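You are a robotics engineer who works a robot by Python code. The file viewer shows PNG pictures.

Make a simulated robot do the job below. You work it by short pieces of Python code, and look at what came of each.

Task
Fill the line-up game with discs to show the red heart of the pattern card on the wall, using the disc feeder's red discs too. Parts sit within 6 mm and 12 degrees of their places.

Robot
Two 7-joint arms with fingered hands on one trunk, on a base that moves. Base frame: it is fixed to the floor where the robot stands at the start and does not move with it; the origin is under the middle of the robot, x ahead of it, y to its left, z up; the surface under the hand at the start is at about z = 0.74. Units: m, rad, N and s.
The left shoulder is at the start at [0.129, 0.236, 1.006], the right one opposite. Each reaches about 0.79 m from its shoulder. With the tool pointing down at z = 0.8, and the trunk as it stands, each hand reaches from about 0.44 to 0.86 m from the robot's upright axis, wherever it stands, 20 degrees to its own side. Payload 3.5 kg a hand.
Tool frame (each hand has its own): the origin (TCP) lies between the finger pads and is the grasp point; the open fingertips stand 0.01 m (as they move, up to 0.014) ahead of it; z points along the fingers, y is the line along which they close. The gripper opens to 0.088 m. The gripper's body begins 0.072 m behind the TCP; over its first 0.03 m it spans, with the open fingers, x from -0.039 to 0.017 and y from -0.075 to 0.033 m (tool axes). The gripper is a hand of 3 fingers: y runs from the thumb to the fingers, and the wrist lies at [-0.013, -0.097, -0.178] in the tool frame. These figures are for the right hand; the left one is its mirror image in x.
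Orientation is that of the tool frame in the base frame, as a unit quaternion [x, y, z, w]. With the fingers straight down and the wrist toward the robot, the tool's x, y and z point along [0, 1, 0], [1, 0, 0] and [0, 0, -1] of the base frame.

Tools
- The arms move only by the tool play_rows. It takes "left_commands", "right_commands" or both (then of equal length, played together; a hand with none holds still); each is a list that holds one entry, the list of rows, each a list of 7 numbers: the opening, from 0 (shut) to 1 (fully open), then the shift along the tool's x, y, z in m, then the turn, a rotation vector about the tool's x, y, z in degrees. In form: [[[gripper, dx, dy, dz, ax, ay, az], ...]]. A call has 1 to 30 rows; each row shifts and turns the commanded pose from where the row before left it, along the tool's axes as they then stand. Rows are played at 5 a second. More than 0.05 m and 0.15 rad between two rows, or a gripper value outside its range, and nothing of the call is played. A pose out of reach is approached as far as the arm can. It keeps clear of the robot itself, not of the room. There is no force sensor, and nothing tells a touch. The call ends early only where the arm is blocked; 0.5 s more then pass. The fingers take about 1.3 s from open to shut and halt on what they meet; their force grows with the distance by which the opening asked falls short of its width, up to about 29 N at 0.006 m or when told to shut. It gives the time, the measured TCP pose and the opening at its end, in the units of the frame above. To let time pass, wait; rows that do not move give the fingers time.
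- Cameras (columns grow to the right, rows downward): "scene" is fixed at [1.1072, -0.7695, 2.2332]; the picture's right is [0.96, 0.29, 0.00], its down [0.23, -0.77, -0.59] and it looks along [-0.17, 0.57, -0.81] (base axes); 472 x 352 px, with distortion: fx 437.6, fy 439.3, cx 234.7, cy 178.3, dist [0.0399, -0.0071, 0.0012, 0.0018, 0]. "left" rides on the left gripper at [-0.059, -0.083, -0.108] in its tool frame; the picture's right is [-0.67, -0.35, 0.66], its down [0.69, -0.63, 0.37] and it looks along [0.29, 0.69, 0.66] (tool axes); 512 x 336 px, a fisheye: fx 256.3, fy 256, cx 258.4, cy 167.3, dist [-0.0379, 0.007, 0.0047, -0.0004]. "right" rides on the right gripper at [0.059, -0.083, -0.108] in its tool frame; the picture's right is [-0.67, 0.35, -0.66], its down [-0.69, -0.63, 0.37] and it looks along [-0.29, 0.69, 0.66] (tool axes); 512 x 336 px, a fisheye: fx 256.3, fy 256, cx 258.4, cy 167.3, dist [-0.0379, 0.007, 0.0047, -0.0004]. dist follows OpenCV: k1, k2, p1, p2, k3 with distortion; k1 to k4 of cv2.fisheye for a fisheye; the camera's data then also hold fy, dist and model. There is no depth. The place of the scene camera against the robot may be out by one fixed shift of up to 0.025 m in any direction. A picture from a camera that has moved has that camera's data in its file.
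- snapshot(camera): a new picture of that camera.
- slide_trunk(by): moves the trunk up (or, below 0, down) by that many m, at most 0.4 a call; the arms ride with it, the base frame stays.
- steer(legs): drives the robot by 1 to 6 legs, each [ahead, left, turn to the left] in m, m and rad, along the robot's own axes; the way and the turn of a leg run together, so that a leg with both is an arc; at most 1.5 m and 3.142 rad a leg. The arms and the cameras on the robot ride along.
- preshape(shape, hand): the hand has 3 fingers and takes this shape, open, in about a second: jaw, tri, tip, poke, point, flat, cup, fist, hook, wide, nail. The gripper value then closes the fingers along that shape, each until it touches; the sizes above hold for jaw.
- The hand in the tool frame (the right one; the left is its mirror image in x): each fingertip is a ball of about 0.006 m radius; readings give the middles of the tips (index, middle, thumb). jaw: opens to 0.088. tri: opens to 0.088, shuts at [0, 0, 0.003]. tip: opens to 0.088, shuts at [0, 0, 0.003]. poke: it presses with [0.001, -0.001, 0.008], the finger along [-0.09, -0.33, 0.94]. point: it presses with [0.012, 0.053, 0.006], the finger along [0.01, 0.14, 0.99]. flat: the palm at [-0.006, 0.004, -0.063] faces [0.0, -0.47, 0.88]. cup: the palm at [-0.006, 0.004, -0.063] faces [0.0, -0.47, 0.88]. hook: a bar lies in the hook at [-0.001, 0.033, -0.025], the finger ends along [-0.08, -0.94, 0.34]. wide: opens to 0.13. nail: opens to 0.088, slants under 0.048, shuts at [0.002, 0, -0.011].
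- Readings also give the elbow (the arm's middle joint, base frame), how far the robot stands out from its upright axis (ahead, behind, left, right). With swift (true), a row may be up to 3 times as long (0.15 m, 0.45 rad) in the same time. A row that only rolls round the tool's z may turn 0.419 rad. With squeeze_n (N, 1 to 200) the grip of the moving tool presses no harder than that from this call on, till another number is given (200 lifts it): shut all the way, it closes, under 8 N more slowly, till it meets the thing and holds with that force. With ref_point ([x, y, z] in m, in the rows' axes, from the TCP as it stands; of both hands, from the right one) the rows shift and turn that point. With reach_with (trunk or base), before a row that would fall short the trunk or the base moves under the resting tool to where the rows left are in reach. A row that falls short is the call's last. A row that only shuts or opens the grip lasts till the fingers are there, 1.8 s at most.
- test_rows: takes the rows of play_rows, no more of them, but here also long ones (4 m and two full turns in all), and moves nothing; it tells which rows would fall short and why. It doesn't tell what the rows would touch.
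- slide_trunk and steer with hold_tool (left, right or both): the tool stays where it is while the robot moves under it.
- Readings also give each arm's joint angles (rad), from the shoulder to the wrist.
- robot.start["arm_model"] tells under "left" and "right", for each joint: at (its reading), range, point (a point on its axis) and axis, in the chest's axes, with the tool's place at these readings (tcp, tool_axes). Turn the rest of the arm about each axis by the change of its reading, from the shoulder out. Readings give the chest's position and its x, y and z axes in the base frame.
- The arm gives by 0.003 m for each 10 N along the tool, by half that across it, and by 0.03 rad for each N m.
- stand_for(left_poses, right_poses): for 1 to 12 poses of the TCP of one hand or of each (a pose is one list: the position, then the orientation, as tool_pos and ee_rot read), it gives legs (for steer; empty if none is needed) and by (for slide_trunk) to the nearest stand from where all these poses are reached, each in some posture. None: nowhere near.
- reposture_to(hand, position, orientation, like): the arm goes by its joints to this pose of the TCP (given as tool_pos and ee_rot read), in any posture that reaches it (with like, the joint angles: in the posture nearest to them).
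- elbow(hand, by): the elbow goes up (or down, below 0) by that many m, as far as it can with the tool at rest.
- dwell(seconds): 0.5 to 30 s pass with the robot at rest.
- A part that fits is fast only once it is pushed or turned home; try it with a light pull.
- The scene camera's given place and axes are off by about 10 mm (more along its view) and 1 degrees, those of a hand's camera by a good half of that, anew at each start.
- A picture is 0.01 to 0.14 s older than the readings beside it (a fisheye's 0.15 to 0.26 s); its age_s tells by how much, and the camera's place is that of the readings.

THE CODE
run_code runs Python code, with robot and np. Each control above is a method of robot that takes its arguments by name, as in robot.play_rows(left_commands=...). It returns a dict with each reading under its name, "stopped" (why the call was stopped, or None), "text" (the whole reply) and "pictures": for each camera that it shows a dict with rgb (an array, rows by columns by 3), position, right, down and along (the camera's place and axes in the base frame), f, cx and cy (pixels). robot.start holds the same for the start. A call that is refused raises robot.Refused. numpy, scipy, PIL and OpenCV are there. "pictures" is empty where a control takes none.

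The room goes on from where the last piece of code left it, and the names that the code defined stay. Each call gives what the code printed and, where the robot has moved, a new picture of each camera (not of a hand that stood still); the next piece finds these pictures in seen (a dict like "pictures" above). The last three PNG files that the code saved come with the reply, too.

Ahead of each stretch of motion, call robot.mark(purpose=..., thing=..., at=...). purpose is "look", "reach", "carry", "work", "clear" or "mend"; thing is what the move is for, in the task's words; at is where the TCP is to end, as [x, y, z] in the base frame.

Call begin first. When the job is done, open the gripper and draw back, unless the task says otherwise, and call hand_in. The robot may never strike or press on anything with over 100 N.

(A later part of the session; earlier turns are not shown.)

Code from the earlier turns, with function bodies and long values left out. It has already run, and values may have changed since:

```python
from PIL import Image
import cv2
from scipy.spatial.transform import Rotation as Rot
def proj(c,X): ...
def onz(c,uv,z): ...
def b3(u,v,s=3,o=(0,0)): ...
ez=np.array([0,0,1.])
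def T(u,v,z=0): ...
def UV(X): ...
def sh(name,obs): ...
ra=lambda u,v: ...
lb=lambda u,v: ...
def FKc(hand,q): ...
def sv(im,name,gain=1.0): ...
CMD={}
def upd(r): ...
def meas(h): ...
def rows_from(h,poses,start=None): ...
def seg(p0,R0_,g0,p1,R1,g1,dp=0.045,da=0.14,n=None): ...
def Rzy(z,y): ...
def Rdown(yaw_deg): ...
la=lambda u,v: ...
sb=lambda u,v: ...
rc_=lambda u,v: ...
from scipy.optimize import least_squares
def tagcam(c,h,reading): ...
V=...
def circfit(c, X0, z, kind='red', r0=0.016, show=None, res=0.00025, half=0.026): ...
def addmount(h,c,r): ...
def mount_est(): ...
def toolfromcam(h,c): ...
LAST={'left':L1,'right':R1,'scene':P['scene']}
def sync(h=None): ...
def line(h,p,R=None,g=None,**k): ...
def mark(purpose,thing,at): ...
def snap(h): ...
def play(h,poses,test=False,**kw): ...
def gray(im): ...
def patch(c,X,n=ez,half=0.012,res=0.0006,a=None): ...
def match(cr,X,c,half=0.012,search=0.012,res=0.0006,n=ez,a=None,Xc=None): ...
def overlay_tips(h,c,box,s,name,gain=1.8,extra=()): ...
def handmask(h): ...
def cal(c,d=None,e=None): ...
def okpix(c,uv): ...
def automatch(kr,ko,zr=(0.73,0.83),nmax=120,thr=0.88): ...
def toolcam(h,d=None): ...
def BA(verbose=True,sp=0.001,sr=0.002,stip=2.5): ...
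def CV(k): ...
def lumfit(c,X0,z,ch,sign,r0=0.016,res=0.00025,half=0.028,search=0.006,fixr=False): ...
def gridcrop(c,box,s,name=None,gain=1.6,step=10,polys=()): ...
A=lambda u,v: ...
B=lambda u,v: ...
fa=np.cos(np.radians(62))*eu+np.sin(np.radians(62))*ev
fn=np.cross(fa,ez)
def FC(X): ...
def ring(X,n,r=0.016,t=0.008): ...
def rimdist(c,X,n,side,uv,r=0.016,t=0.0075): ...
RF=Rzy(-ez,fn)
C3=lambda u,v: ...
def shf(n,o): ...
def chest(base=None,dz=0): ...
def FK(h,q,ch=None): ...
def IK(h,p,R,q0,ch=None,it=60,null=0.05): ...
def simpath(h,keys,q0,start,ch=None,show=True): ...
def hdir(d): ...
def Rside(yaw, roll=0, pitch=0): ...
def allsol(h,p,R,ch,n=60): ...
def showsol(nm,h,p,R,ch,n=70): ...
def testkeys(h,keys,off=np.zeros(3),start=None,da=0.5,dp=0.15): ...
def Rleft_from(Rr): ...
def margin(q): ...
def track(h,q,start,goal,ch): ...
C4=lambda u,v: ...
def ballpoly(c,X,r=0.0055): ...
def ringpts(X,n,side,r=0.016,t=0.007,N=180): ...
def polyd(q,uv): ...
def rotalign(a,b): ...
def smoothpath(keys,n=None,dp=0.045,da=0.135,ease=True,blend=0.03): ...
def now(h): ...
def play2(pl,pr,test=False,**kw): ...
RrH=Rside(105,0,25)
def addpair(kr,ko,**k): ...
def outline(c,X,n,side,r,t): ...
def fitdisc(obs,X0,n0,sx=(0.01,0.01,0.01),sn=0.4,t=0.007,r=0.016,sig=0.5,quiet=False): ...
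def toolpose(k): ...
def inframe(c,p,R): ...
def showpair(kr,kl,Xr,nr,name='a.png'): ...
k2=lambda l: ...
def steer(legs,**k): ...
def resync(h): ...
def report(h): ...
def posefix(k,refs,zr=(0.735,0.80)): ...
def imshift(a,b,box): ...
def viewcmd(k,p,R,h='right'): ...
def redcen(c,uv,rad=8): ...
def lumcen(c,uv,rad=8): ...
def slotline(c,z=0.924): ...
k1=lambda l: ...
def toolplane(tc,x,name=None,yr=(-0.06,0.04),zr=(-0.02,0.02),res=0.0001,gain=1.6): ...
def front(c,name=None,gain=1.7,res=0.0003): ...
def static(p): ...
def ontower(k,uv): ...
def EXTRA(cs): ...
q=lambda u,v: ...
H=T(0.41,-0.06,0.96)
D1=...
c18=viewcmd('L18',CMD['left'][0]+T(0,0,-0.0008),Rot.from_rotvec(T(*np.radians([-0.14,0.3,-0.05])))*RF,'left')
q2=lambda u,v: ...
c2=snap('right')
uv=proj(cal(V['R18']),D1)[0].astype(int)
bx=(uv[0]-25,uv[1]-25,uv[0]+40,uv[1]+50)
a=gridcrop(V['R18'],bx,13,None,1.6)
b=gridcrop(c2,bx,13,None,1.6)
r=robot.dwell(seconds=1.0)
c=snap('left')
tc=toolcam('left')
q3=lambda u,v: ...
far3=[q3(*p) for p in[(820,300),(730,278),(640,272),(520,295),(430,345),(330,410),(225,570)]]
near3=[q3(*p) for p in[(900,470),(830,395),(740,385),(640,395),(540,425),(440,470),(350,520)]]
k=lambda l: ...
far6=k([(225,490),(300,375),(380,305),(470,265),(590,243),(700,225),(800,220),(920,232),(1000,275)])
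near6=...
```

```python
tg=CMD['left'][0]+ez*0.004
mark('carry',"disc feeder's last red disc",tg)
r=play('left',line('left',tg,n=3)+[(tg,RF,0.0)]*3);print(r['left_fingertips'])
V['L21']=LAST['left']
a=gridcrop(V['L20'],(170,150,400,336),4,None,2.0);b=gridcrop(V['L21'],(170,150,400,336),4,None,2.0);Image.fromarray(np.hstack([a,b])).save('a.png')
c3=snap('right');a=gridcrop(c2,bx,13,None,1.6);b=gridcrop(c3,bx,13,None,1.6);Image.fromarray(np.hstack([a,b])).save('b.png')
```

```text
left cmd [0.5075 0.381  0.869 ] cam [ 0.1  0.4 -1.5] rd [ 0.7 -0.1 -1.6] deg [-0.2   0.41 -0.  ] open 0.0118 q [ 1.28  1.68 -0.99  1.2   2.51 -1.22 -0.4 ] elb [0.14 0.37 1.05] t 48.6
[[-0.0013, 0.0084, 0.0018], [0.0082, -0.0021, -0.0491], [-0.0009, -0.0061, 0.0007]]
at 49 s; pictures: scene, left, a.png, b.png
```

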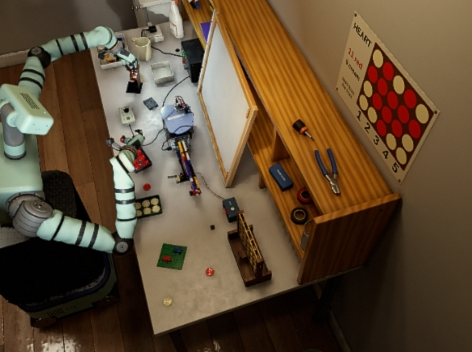

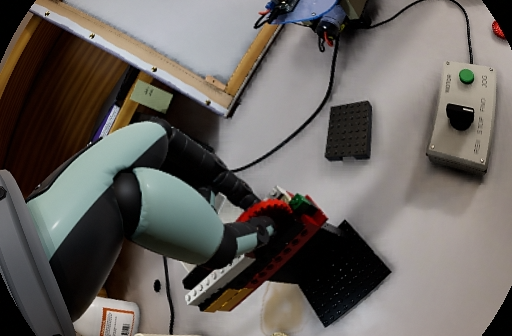

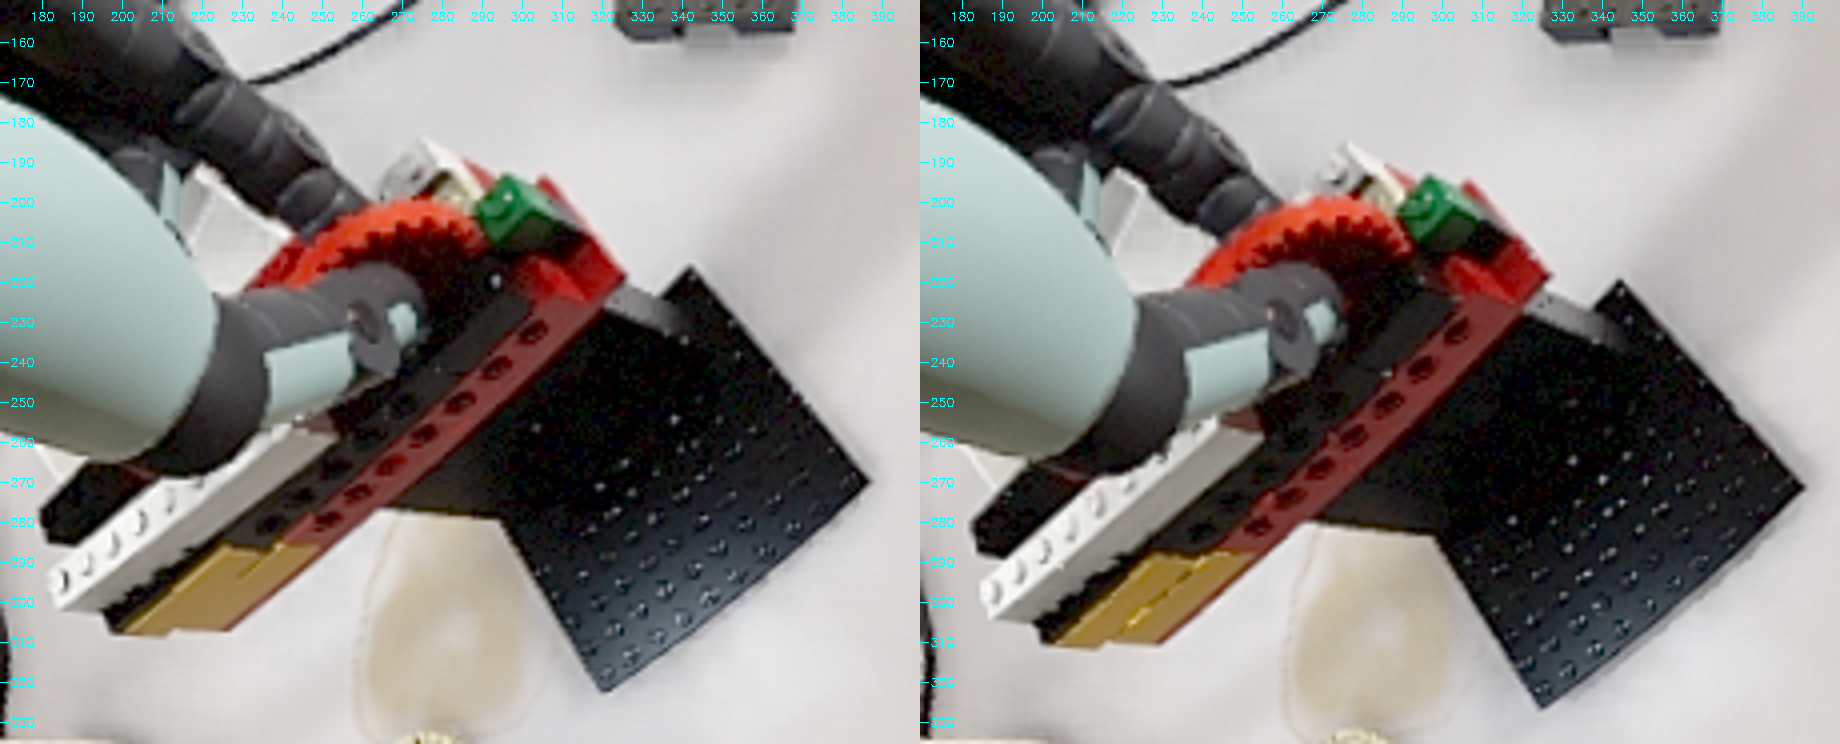

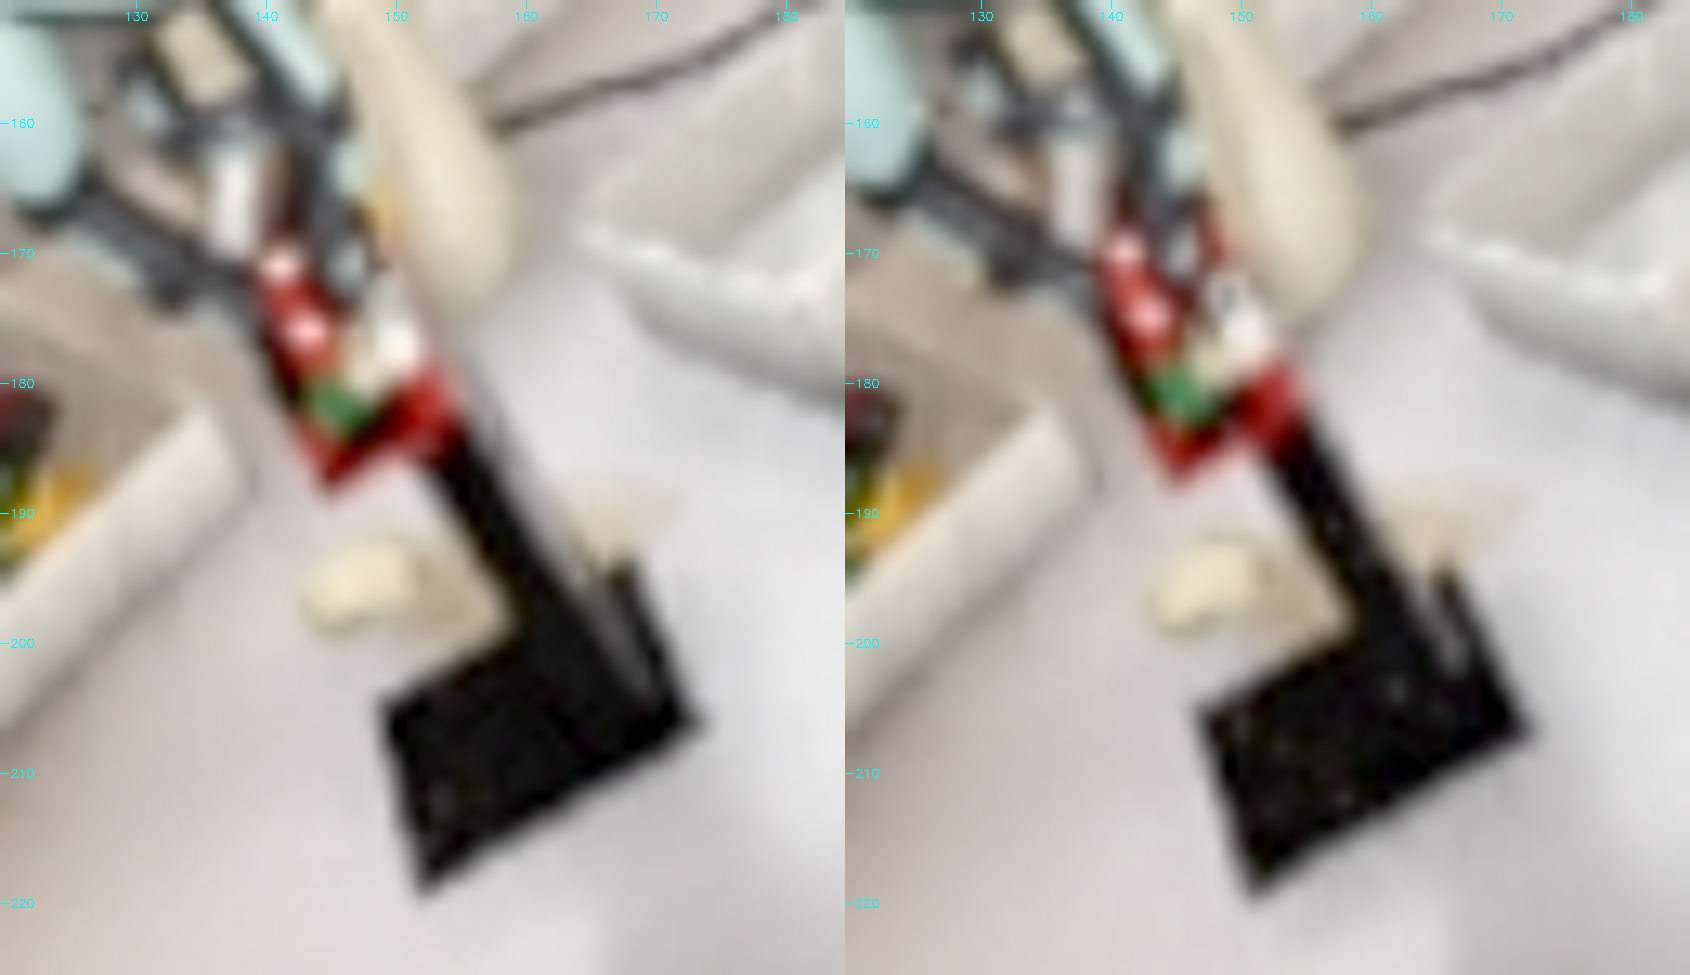

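```python
def track2(a,b,uv,hw=6,sr=14):
    A=cv2.resize(gray(a['rgb']),None,fx=4,fy=4,interpolation=cv2.INTER_CUBIC);B=cv2.resize(gray(b['rgb']),None,fx=4,fy=4,interpolation=cv2.INTER_CUBIC)
    A=np.sqrt(np.clip(A,0,None)+4);B=np.sqrt(np.clip(B,0,None)+4);A=np.pad(A,100,mode='edge');B=np.pad(B,100,mode='edge')
    x,y=int(round(uv[0]*4+1.5))+100,int(round(uv[1]*4+1.5))+100;h=hw*4;s=sr*4
    m=cv2.matchTemplate(B[y-h-s:y+h+s+1,x-h-s:x+h+s+1],A[y-h:y+h+1,x-h:x+h+1],cv2.TM_CCOEFF_NORMED);j,i=np.unravel_index(m.argmax(),m.shape)
    return np.array(uv)+[(i-s)/4,(j-s)/4],m.max()
feat=[((345,214.5),0.743),((383,275),0.743),((313,317.5),0.743),((301,208),0.85),((329.5,226),0.835),((185,291),0.866),((223,299),0.832),((281,189),0.8515)]
X18=np.array([onz(c18,uv,z)[0] for uv,z in feat])
rbL=Rot.from_rotvec(T(*np.radians([-0.14,0.3,-0.05])))
def towerpose(k,p,prev):
    c=viewcmd(k,p+T(0,0,-0.0014),rbL*RF,'left');uvs=[]
    for uv in prev[1]:
        w,sc=track2(V[prev[0]],V[k],uv);uvs.append(w)
    uvs=np.array(uvs);o=X18[:3].mean(0)
    f=lambda x:(proj(c,Rot.from_rotvec(x[3:]).apply(X18-o)+o+x[:3])-uvs).ravel()
    s=least_squares(f,np.zeros(6),x_scale=0.002,loss='soft_l1');x=s.x;Y=Rot.from_rotvec(x[3:]).apply(X18-o)+o+x[:3]
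    print(k,'rot deg about fa,fn,z',np.round(np.degrees([x[3:]@fa,x[3:]@fn,x[5]]),1),'dz',np.round((Y-X18)[:,2]*1000,1),'res',np.round(np.abs(s.fun).max(),1));return (k,uvs)
pv=('L18',[f[0] for f in feat]);pv=towerpose('L20',T(0.5075,0.381,0.865),pv);pv=towerpose('L21',T(0.5075,0.381,0.869),pv)
tc=toolcam('left');tc['rgb']=V['L21']['rgb'];gridcrop(tc,(225,180,315,260),14,'a.png',2.4);
```

```text
L20 rot deg about fa,fn,z [ 2.2 -0.1  5.9] dz [-1.3  1.3  1.2 -0.4  0.1 -0.3 -0.1 -1.1] res 9.3
L21 rot deg about fa,fn,z [ 4.3 -0.3  7.8] dz [0.2 5.6 5.3 1.9 3.  2.1 2.5 0.5] res 12.7
at 49 s; pictures: a.png
```

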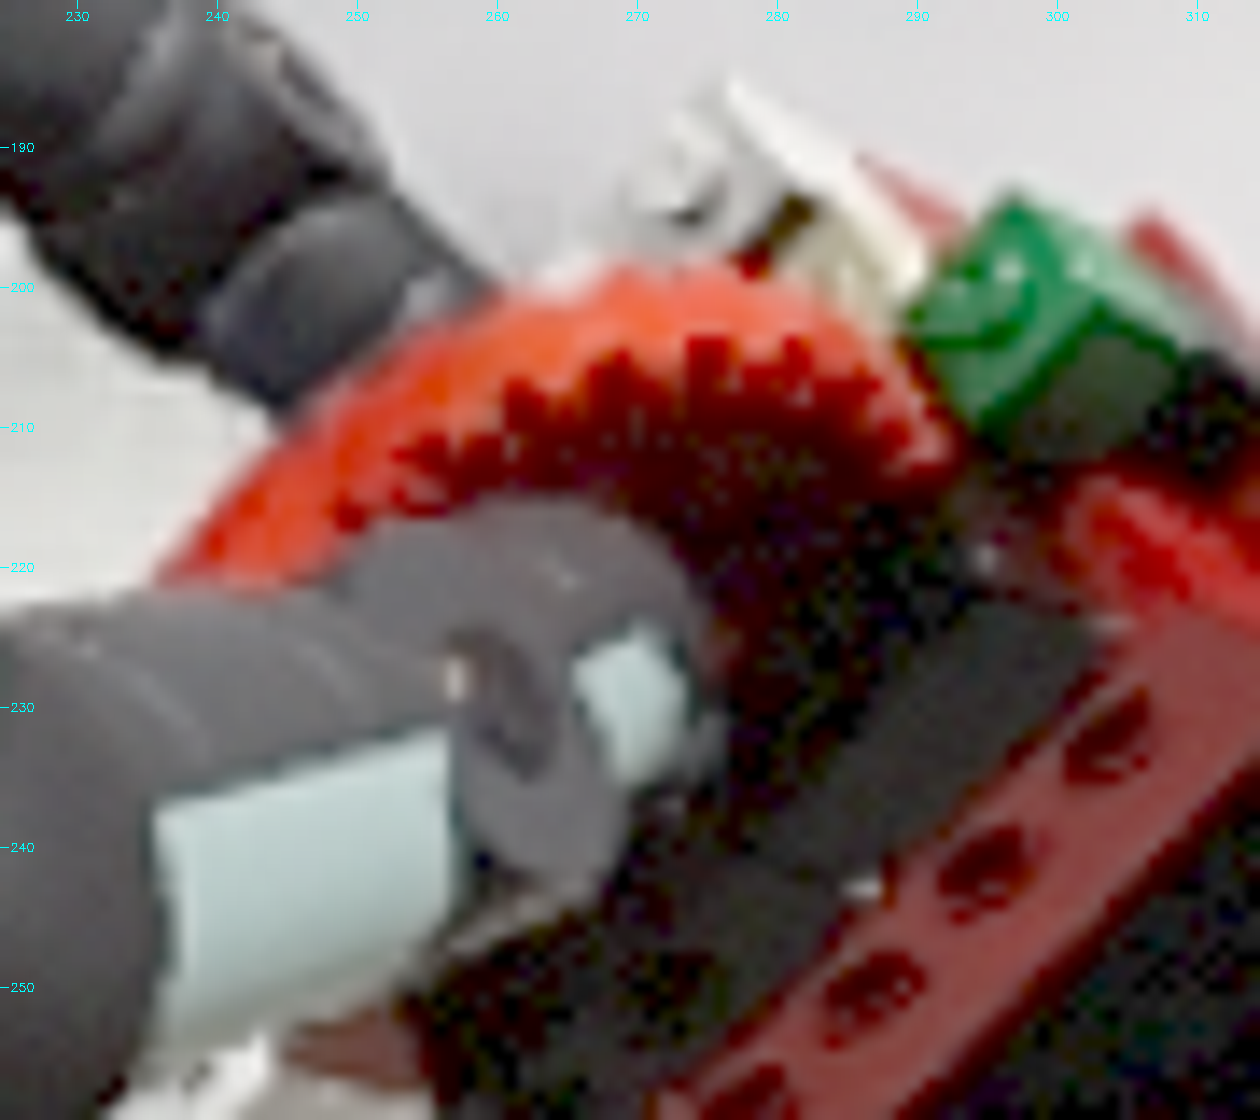

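```python
fa2=Rot.from_euler('z',np.radians(7)).apply(fa);piv=X18[0]*[1,1,0]+ez*0.74
p0,R0_=CMD['left'];Q=Rot.from_rotvec(-fa2*np.radians(4.0));p1=Q.apply(p0-piv)+piv;R1_=Rot.from_rotvec(-fa2*np.radians(5.5))*R0_
print(FC(p0),FC(p1))
mark('mend','disc feeder, leaning under the pinched disc',p1+ez*0.005)
ps=seg(p0,R0_,0,p1,R1_,0,n=4)+seg(p1,R1_,0,p1+ez*0.006,R1_,0,n=3)
r=play('left',ps);print(r['left_fingertips'])
V['L22']=LAST['left']
a=gridcrop(V['L21'],(170,150,400,336),4,None,2.0);b=gridcrop(V['L22'],(170,150,400,336),4,None,2.0);Image.fromarray(np.hstack([a,b])).save('a.png')
c4=snap('right');a=gridcrop(c3,bx,13,None,1.6);b=gridcrop(c4,bx,13,None,1.6);Image.fromarray(np.hstack([a,b])).save('b.png')
```

```text
[0.0168 0.0022 0.869 ] [ 0.0157 -0.0067  0.8671]
left cmd [0.4992 0.3842 0.8731] cam [-0.2  1.9 -0.9] rd [ 0.1  2.1 -0.5] deg [-0.04  0.29  0.03] open 0.0118 q [ 1.17  1.76 -0.96  1.28  2.62 -1.07 -0.55] elb [0.12 0.38 1.06] t 50.3
[[-0.0013, 0.0084, 0.0018], [0.0082, -0.0021, -0.0491], [-0.0003, -0.006, 0.0006]]
at 50 s; pictures: scene, left, a.png, b.png
```

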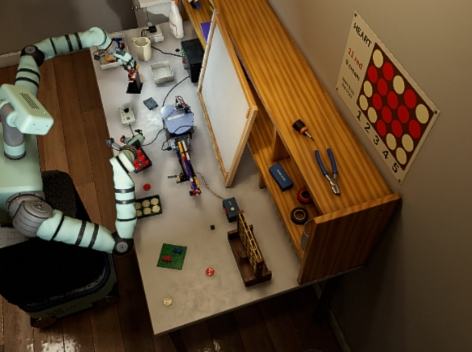

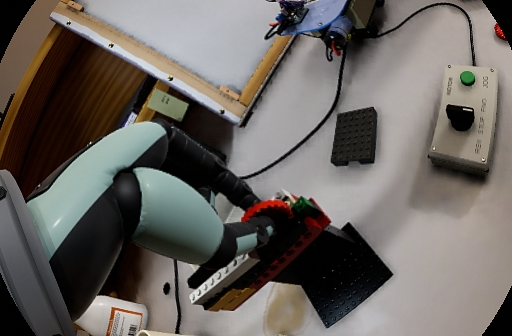

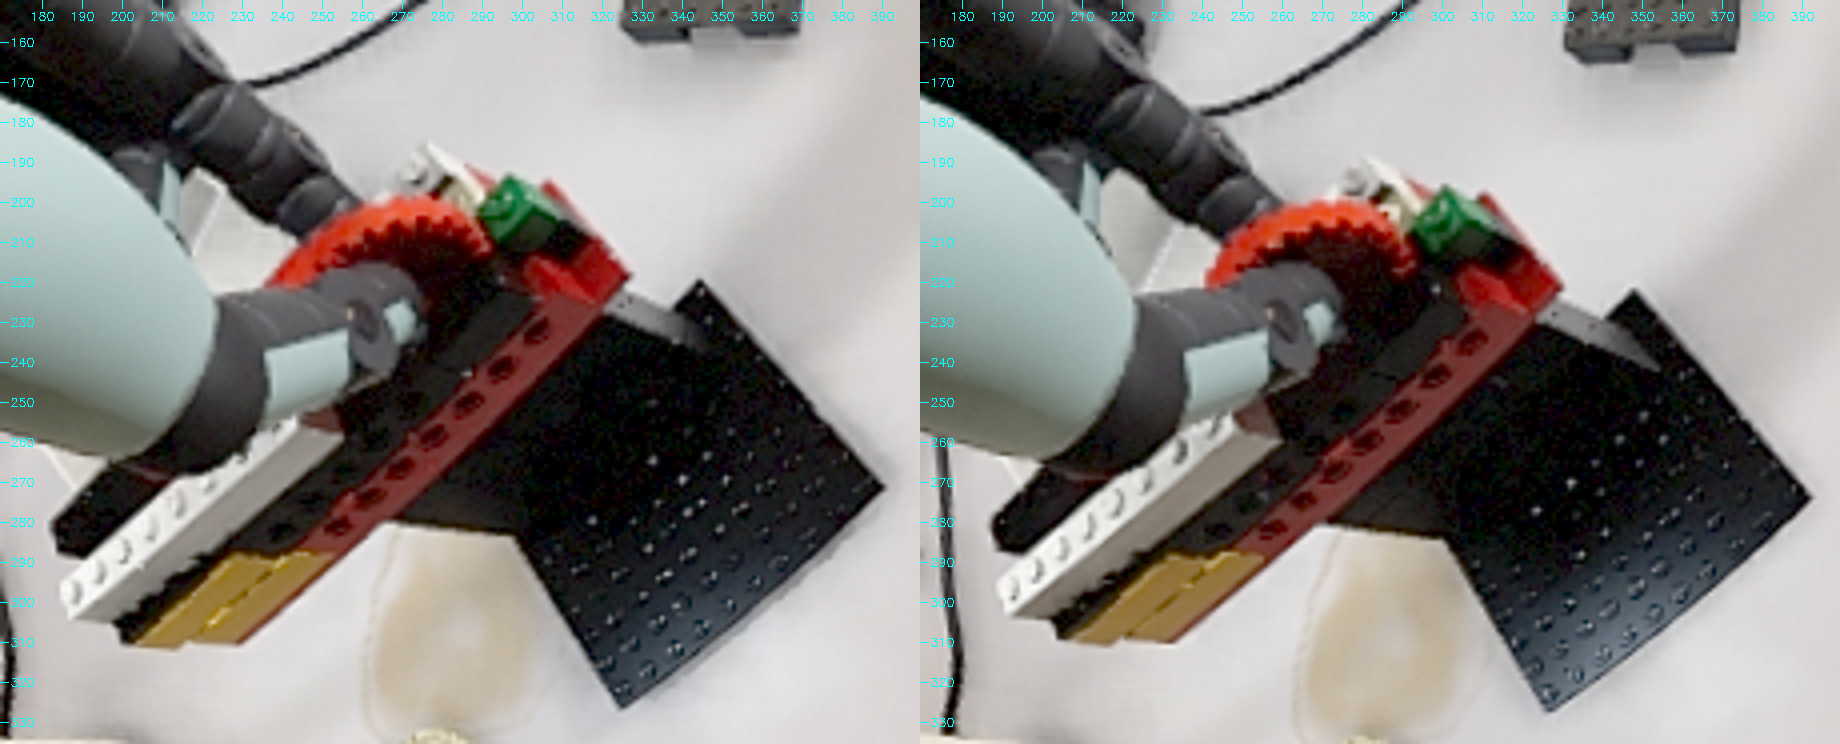

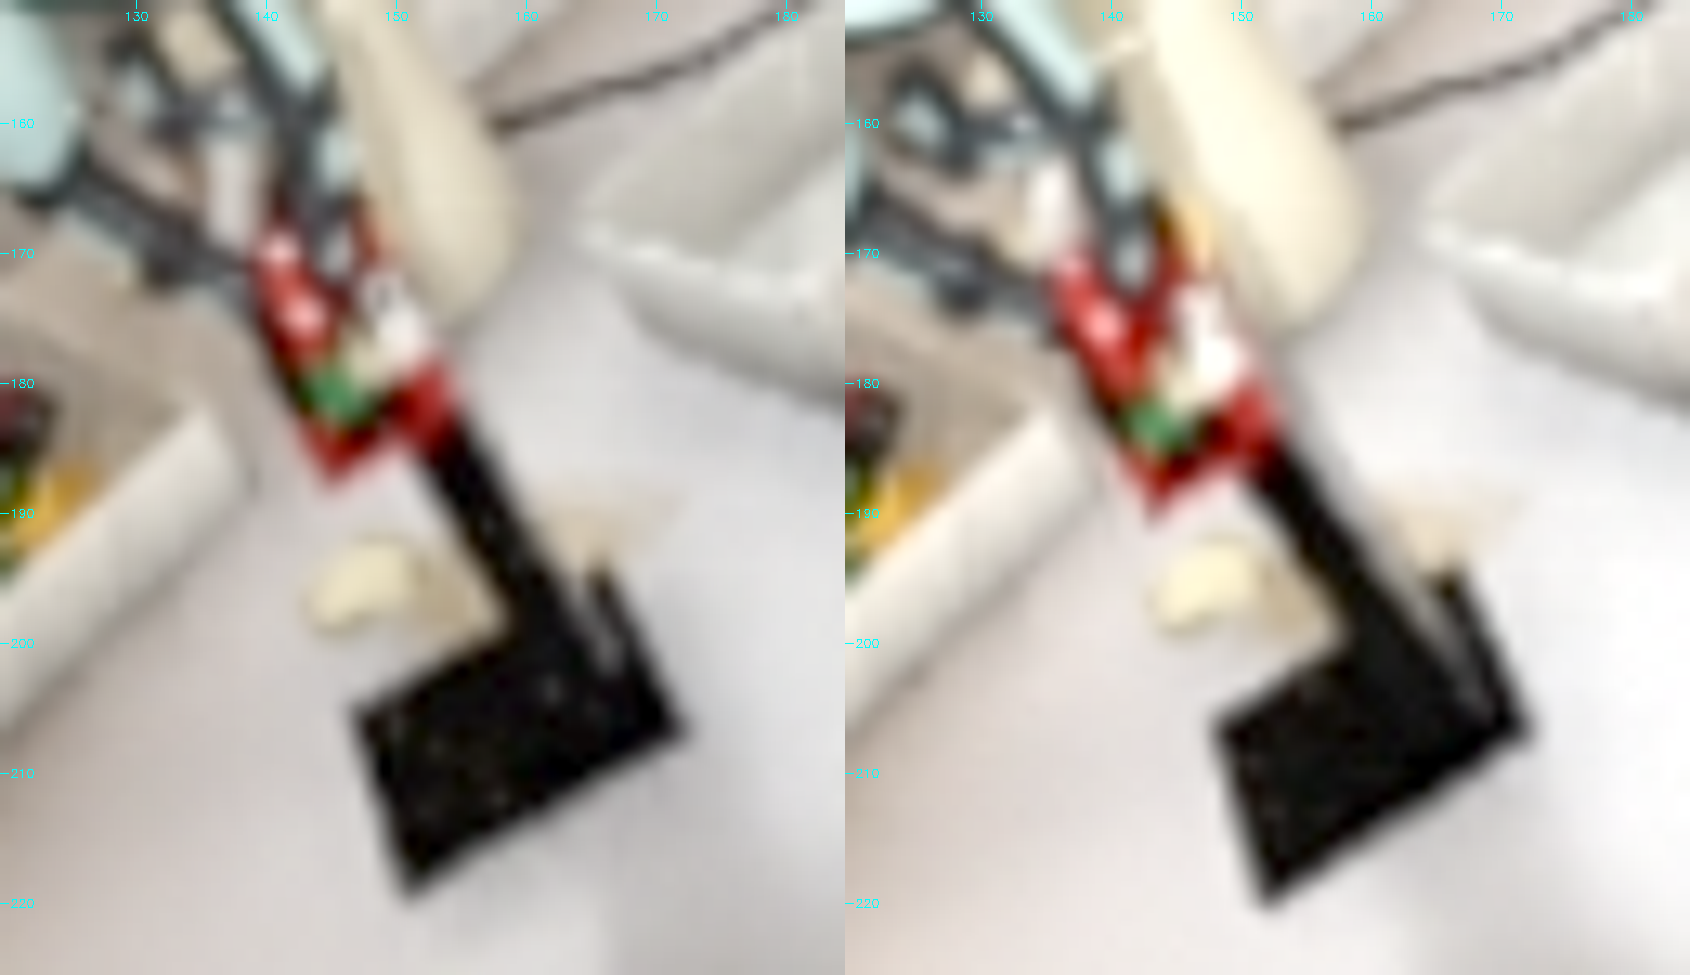

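```python
tg=CMD['left'][0]+ez*0.03
mark('carry',"disc feeder's last red disc",tg)
r=play('left',line('left',tg,n=6));print(r['left_fingertips'])
V['L23']=LAST['left']
gridcrop(V['L23'],(235,185,320,255),14,'a.png',2.2)
c5=snap('right');a=gridcrop(c4,bx,13,None,1.6);b=gridcrop(c5,bx,13,None,1.6);Image.fromarray(np.hstack([a,b])).save('b.png')
```

```text
left cmd [0.4992 0.3842 0.9031] cam [-0.8  1.3 -0.4] rd [-0.  -0.2 -1.3] deg [-0.11  0.29  0.09] open 0.0118 q [ 1.22  1.77 -0.93  1.26  2.61 -1.16 -0.47] elb [0.12 0.38 1.07] t 51.8
[[-0.0013, 0.0084, 0.0018], [0.0082, -0.0021, -0.0491], [-0.0003, -0.006, 0.0006]]
at 52 s; pictures: scene, left, a.png, b.png
```

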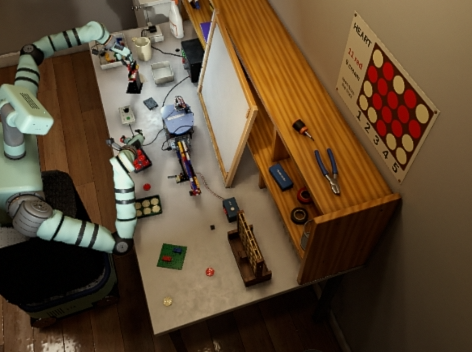

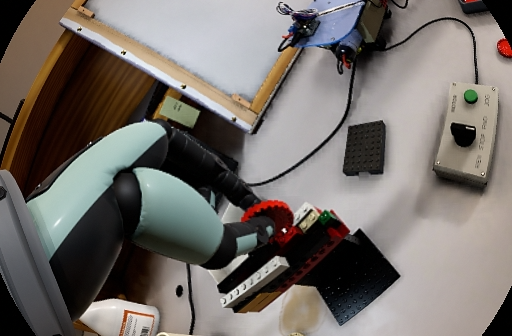

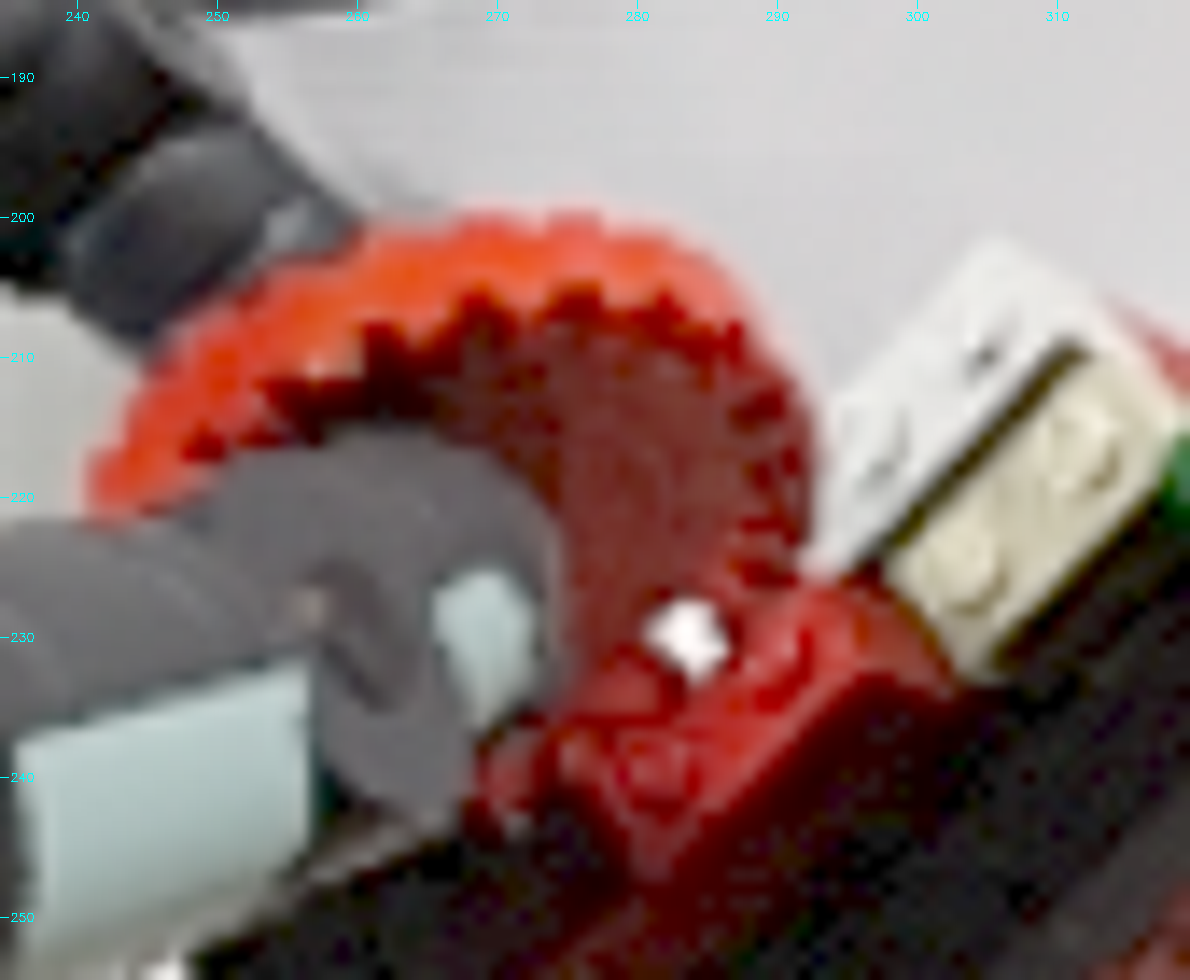

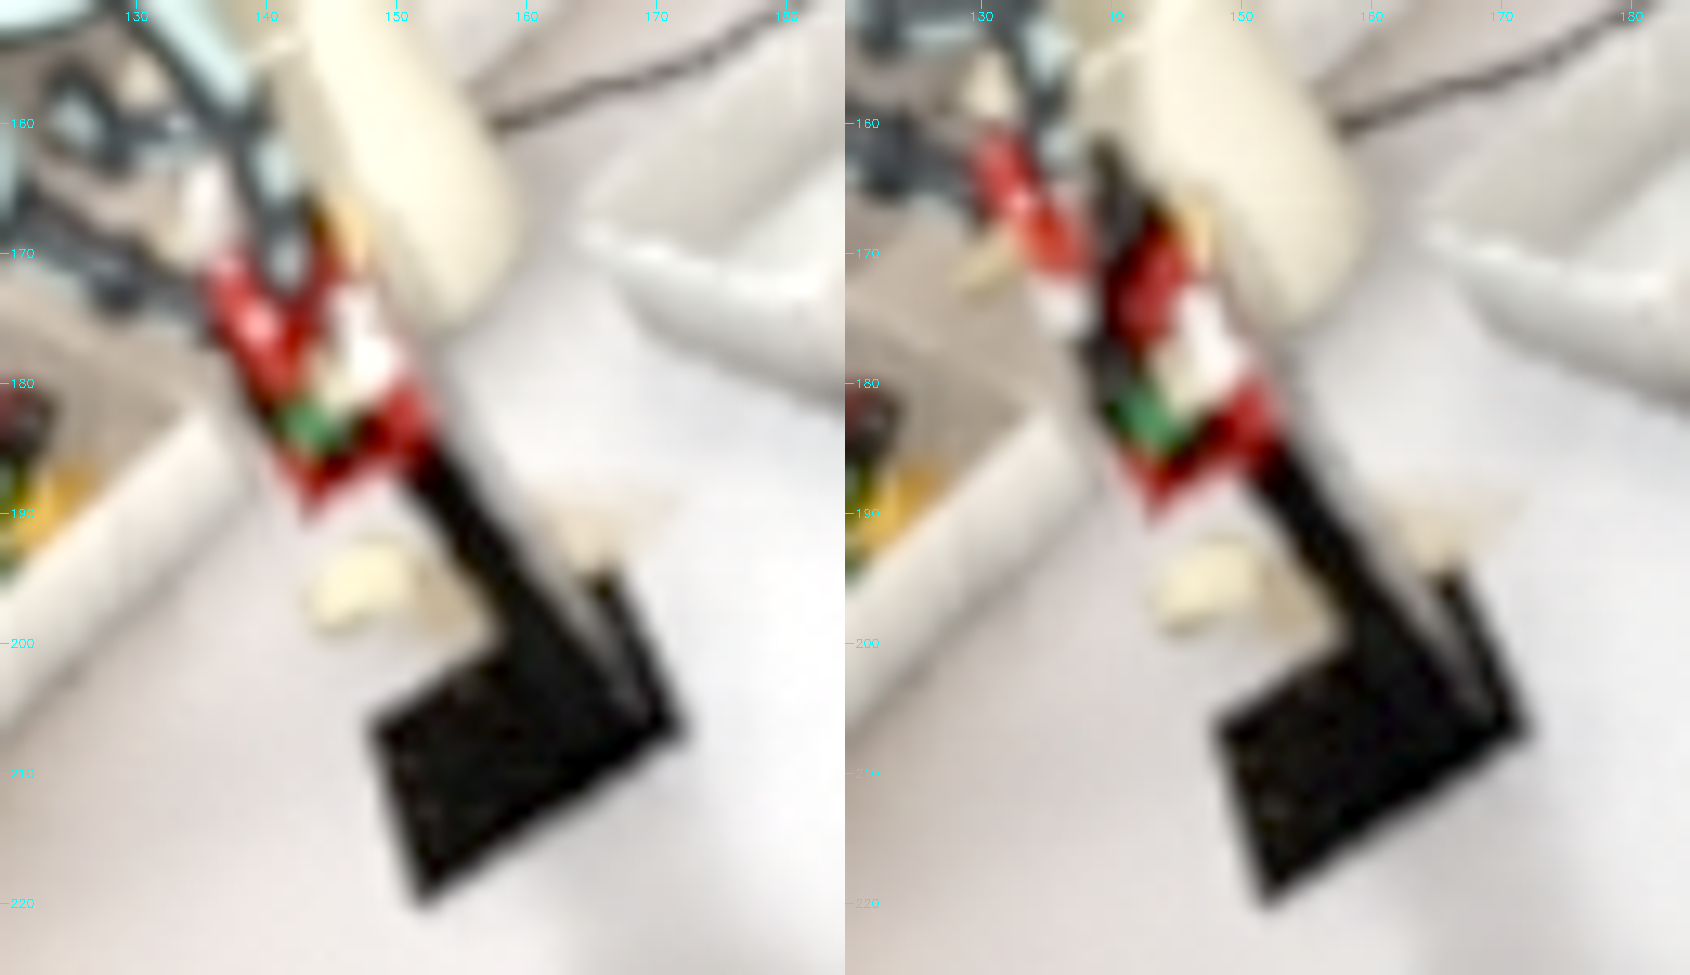

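```python
tc=toolcam('left');tc['rgb']=V['L23']['rgb'];q3=lambda u,v:b3(u,v,14,(235,185))
far3=[q3(*p) for p in[(740,280),(670,232),(575,212),(480,214),(385,230),(280,268),(190,322),(130,395),(87,480)]];near3=[q3(*p) for p in[(240,450),(320,378),(430,338),(530,315),(620,305),(700,320),(795,385),(820,470),(808,545)]]
dL,nL=fitdisc([(tc,1,far3),(tc,-1,near3)],[0,0.0022,0.011],[0,1,0],sx=(0.005,0.0005,0.005),r=0.0157,t=0.006,sn=0.15)
RlH=Rleft_from(RrH)*rotalign(nL,[0,1,0]);pLH=H-RlH.apply(dL)
kl=[now('left'),(CMD['left'][0]+ez*0.06,CMD['left'][1],0),(pLH+T(0.01,0.12,0.01),RlH,0),(pLH,RlH,0)]
pl=smoothpath(kl,dp=0.04,da=0.12,blend=0.05);t=play('left',pl,test=True);print(len(pl),t)
if t.startswith('every row'):
    mark('carry',"disc feeder's last red disc, to the right hand",pLH)
    r=play('left',pl);V['L24']=LAST['left'];V['R24']=snap('right');report('right')
    a=gridcrop(V['L24'],(230,185,310,265),11,None,1.8);b=gridcrop(V['R24'],(165,195,245,275),11,None,1.5);Image.fromarray(np.hstack([a,b])).save('a.png')
```

```text
disc [ 1.9  2.2 10.8] n [0.023 0.994 0.105] rms px 0.34 sd [0.3 0.5 0.7] [1.3 1.2]
14 every row is in reach
left fingertips at the last pose, as now bent (base frame): [[0.367, 0.187, 0.97], [0.346, 0.217, 1.008], [0.358, 0.197, 0.963]]
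left cmd [ 0.4062 -0.0532  0.9681] cam [ 0.6 -0.2 -0.5] rd [ 1.   0.5 -2.8] deg [-0.08  0.02 -0.22] open 0.0117 q [ 1.14  1.23 -0.39  2.12  2.2  -0.98 -0.07] elb [0.22 0.33 0.95] t 55.9
right cmd [ 0.4241 -0.1125  0.9854] cam [ 0.6 -0.9 -0.1] rd [0.2 1.  0. ] deg [ 0.05 -0.22 -0.18] open 0.0421 q [ 1.15  0.58 -0.29  2.12  1.51 -1.42  1.81] elb [ 0.29 -0.48  0.84] t 55.9
at 56 s; pictures: scene, left, a.png
```

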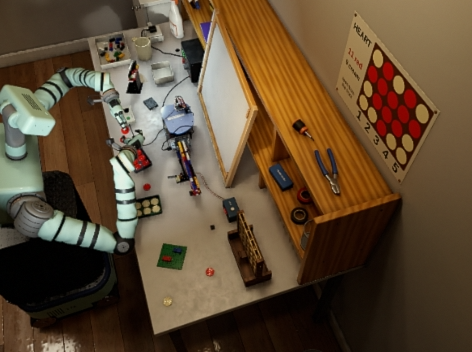

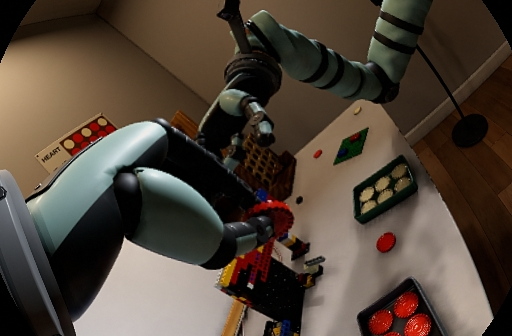

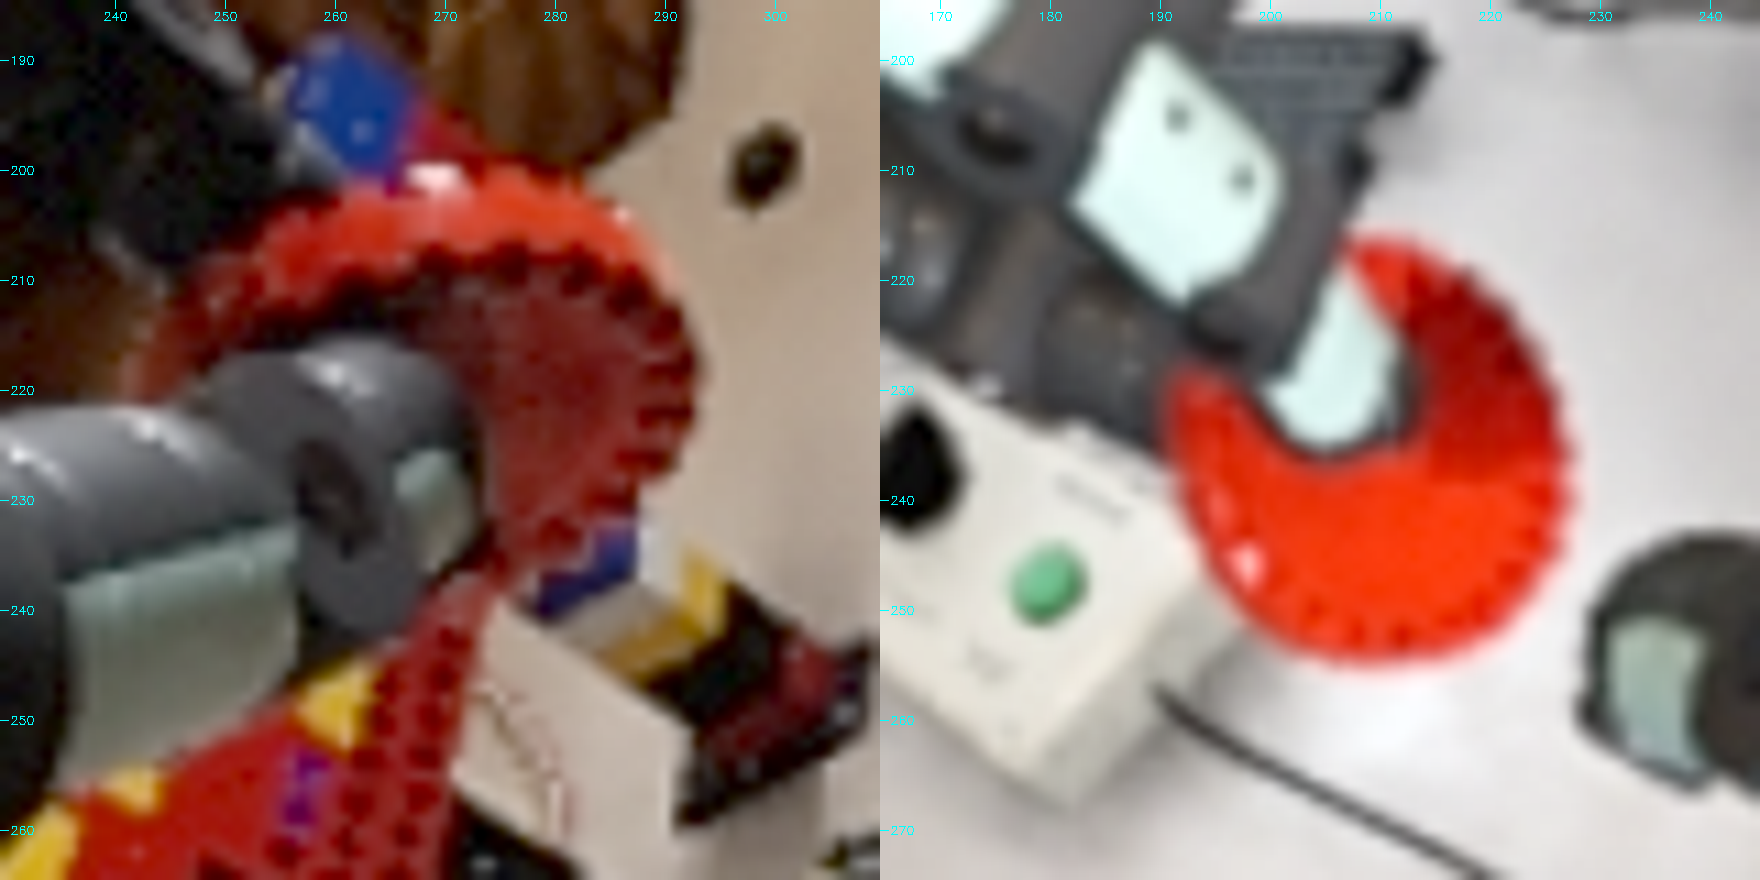

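```python
def avgpose(h,k):
    p,R=toolfromcam(h,V[k]);p2,R2=meas(h);cp,cR=CMD[h]
    return (p+p2+cp)/3,Rot.concatenate([R,R2]).mean()
pR,RR=avgpose('right','R24');pL,RL=avgpose('left','L24')
cR=inframe(viewcmd('R24',pR,RR,'right'),pR,RR);cL=inframe(viewcmd('L24',pL,RL,'left'),pR,RR)
ka=lambda l:[b3(u,v,11,(230,185)) for u,v in l];kb=lambda l:[b3(u-880,v,11,(165,195)) for u,v in l]
farL=ka([(640,220),(575,178),(500,167),(360,185),(270,220),(190,270),(125,350)]);nearL=ka([(270,300),(350,275),(450,256),(540,252),(620,272),(700,340),(698,410),(675,465),(620,520),(550,570)])
silR=kb([(1390,233),(1470,268),(1535,345),(1572,440),(1572,530),(1530,605),(1455,655),(1370,672),(1290,655),(1225,600),(1175,510),(1160,420)])
X0=RR.inv().apply(pL+RL.apply(dL)-pR);print(X0)
Xr,nr=fitdisc([(cL,-1,farL),(cL,1,nearL),(cR,0,silR)],X0,[0,0,1.],r=0.0156,t=0.0057)
fitdisc([(cR,0,silR)],X0,[0,0,1.],r=0.0157,t=0.005,sn=0.05);fitdisc([(cL,-1,farL),(cL,1,nearL)],X0,[0,0,1.],r=0.0156,t=0.006);
```

```text
[-9.87872701e-04 -5.47405524e-05  6.04270575e-02]
disc [-1.2 -0.4 60. ] n [0.032 0.091 0.995] rms px 0.38 sd [0.2 0.1 0.2] [0.9 1. ]
disc [-0.4 -1.5 58. ] n [-0.005 -0.012  1.   ] rms px 0.18 sd [0.9 1.  2. ] [2.  2.2]
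disc [-2.3  0.2 58.9] n [0.041 0.093 0.995] rms px 0.35 sd [1.5 0.6 1.4] [1.  1.6]
at 56 s; pictures: none, as the robot has not moved
```

```python
p0,R0_=CMD['right'];Rn=R0_*rotalign([0,0,1],[0.025,0.05,1])
tg=p0+R0_.apply([-0.0012,-0.0002,0.0597])-Rn.apply([0,0,0.002])
mark('reach','red disc in the left hand',tg)
ps=smoothpath([now('right'),(tg,Rn,0.49)],n=4)
r=play('right',ps+[(tg,Rn,0.49),(tg,Rn,0.0)],squeeze_n=10);print(r['right_fingertips'],r['left_fingertips'])
V['R25']=LAST['right'];V['L25']=snap('left')
tips=np.array(r['right_fingertips']);w=tips[0,1]-tips[2,1];print(w)
cR,cL=showpair('R25','L25',np.array([0,0,0.001]),[0,0,1])
```

```text
right cmd [ 0.4104 -0.0626  0.9598] cam [ 1.6 -1.  -2. ] rd [ 1.5  1.  -0. ] deg [0.02 0.18 0.26] open 0.0265 q [ 1.12  0.44 -0.41  2.15  1.24 -1.38  1.88] elb [ 0.28 -0.44  0.82] t 58.6
[[0.0014, 0.0183, 0.0029], [-0.0074, -0.003, -0.046], [0.0001, -0.0212, 0.0026]] [[-0.0014, 0.0076, 0.0018], [0.0082, -0.0021, -0.0491], [0.0004, -0.0061, 0.0019]]
0.0395
at 59 s; pictures: scene, right, a.png
```

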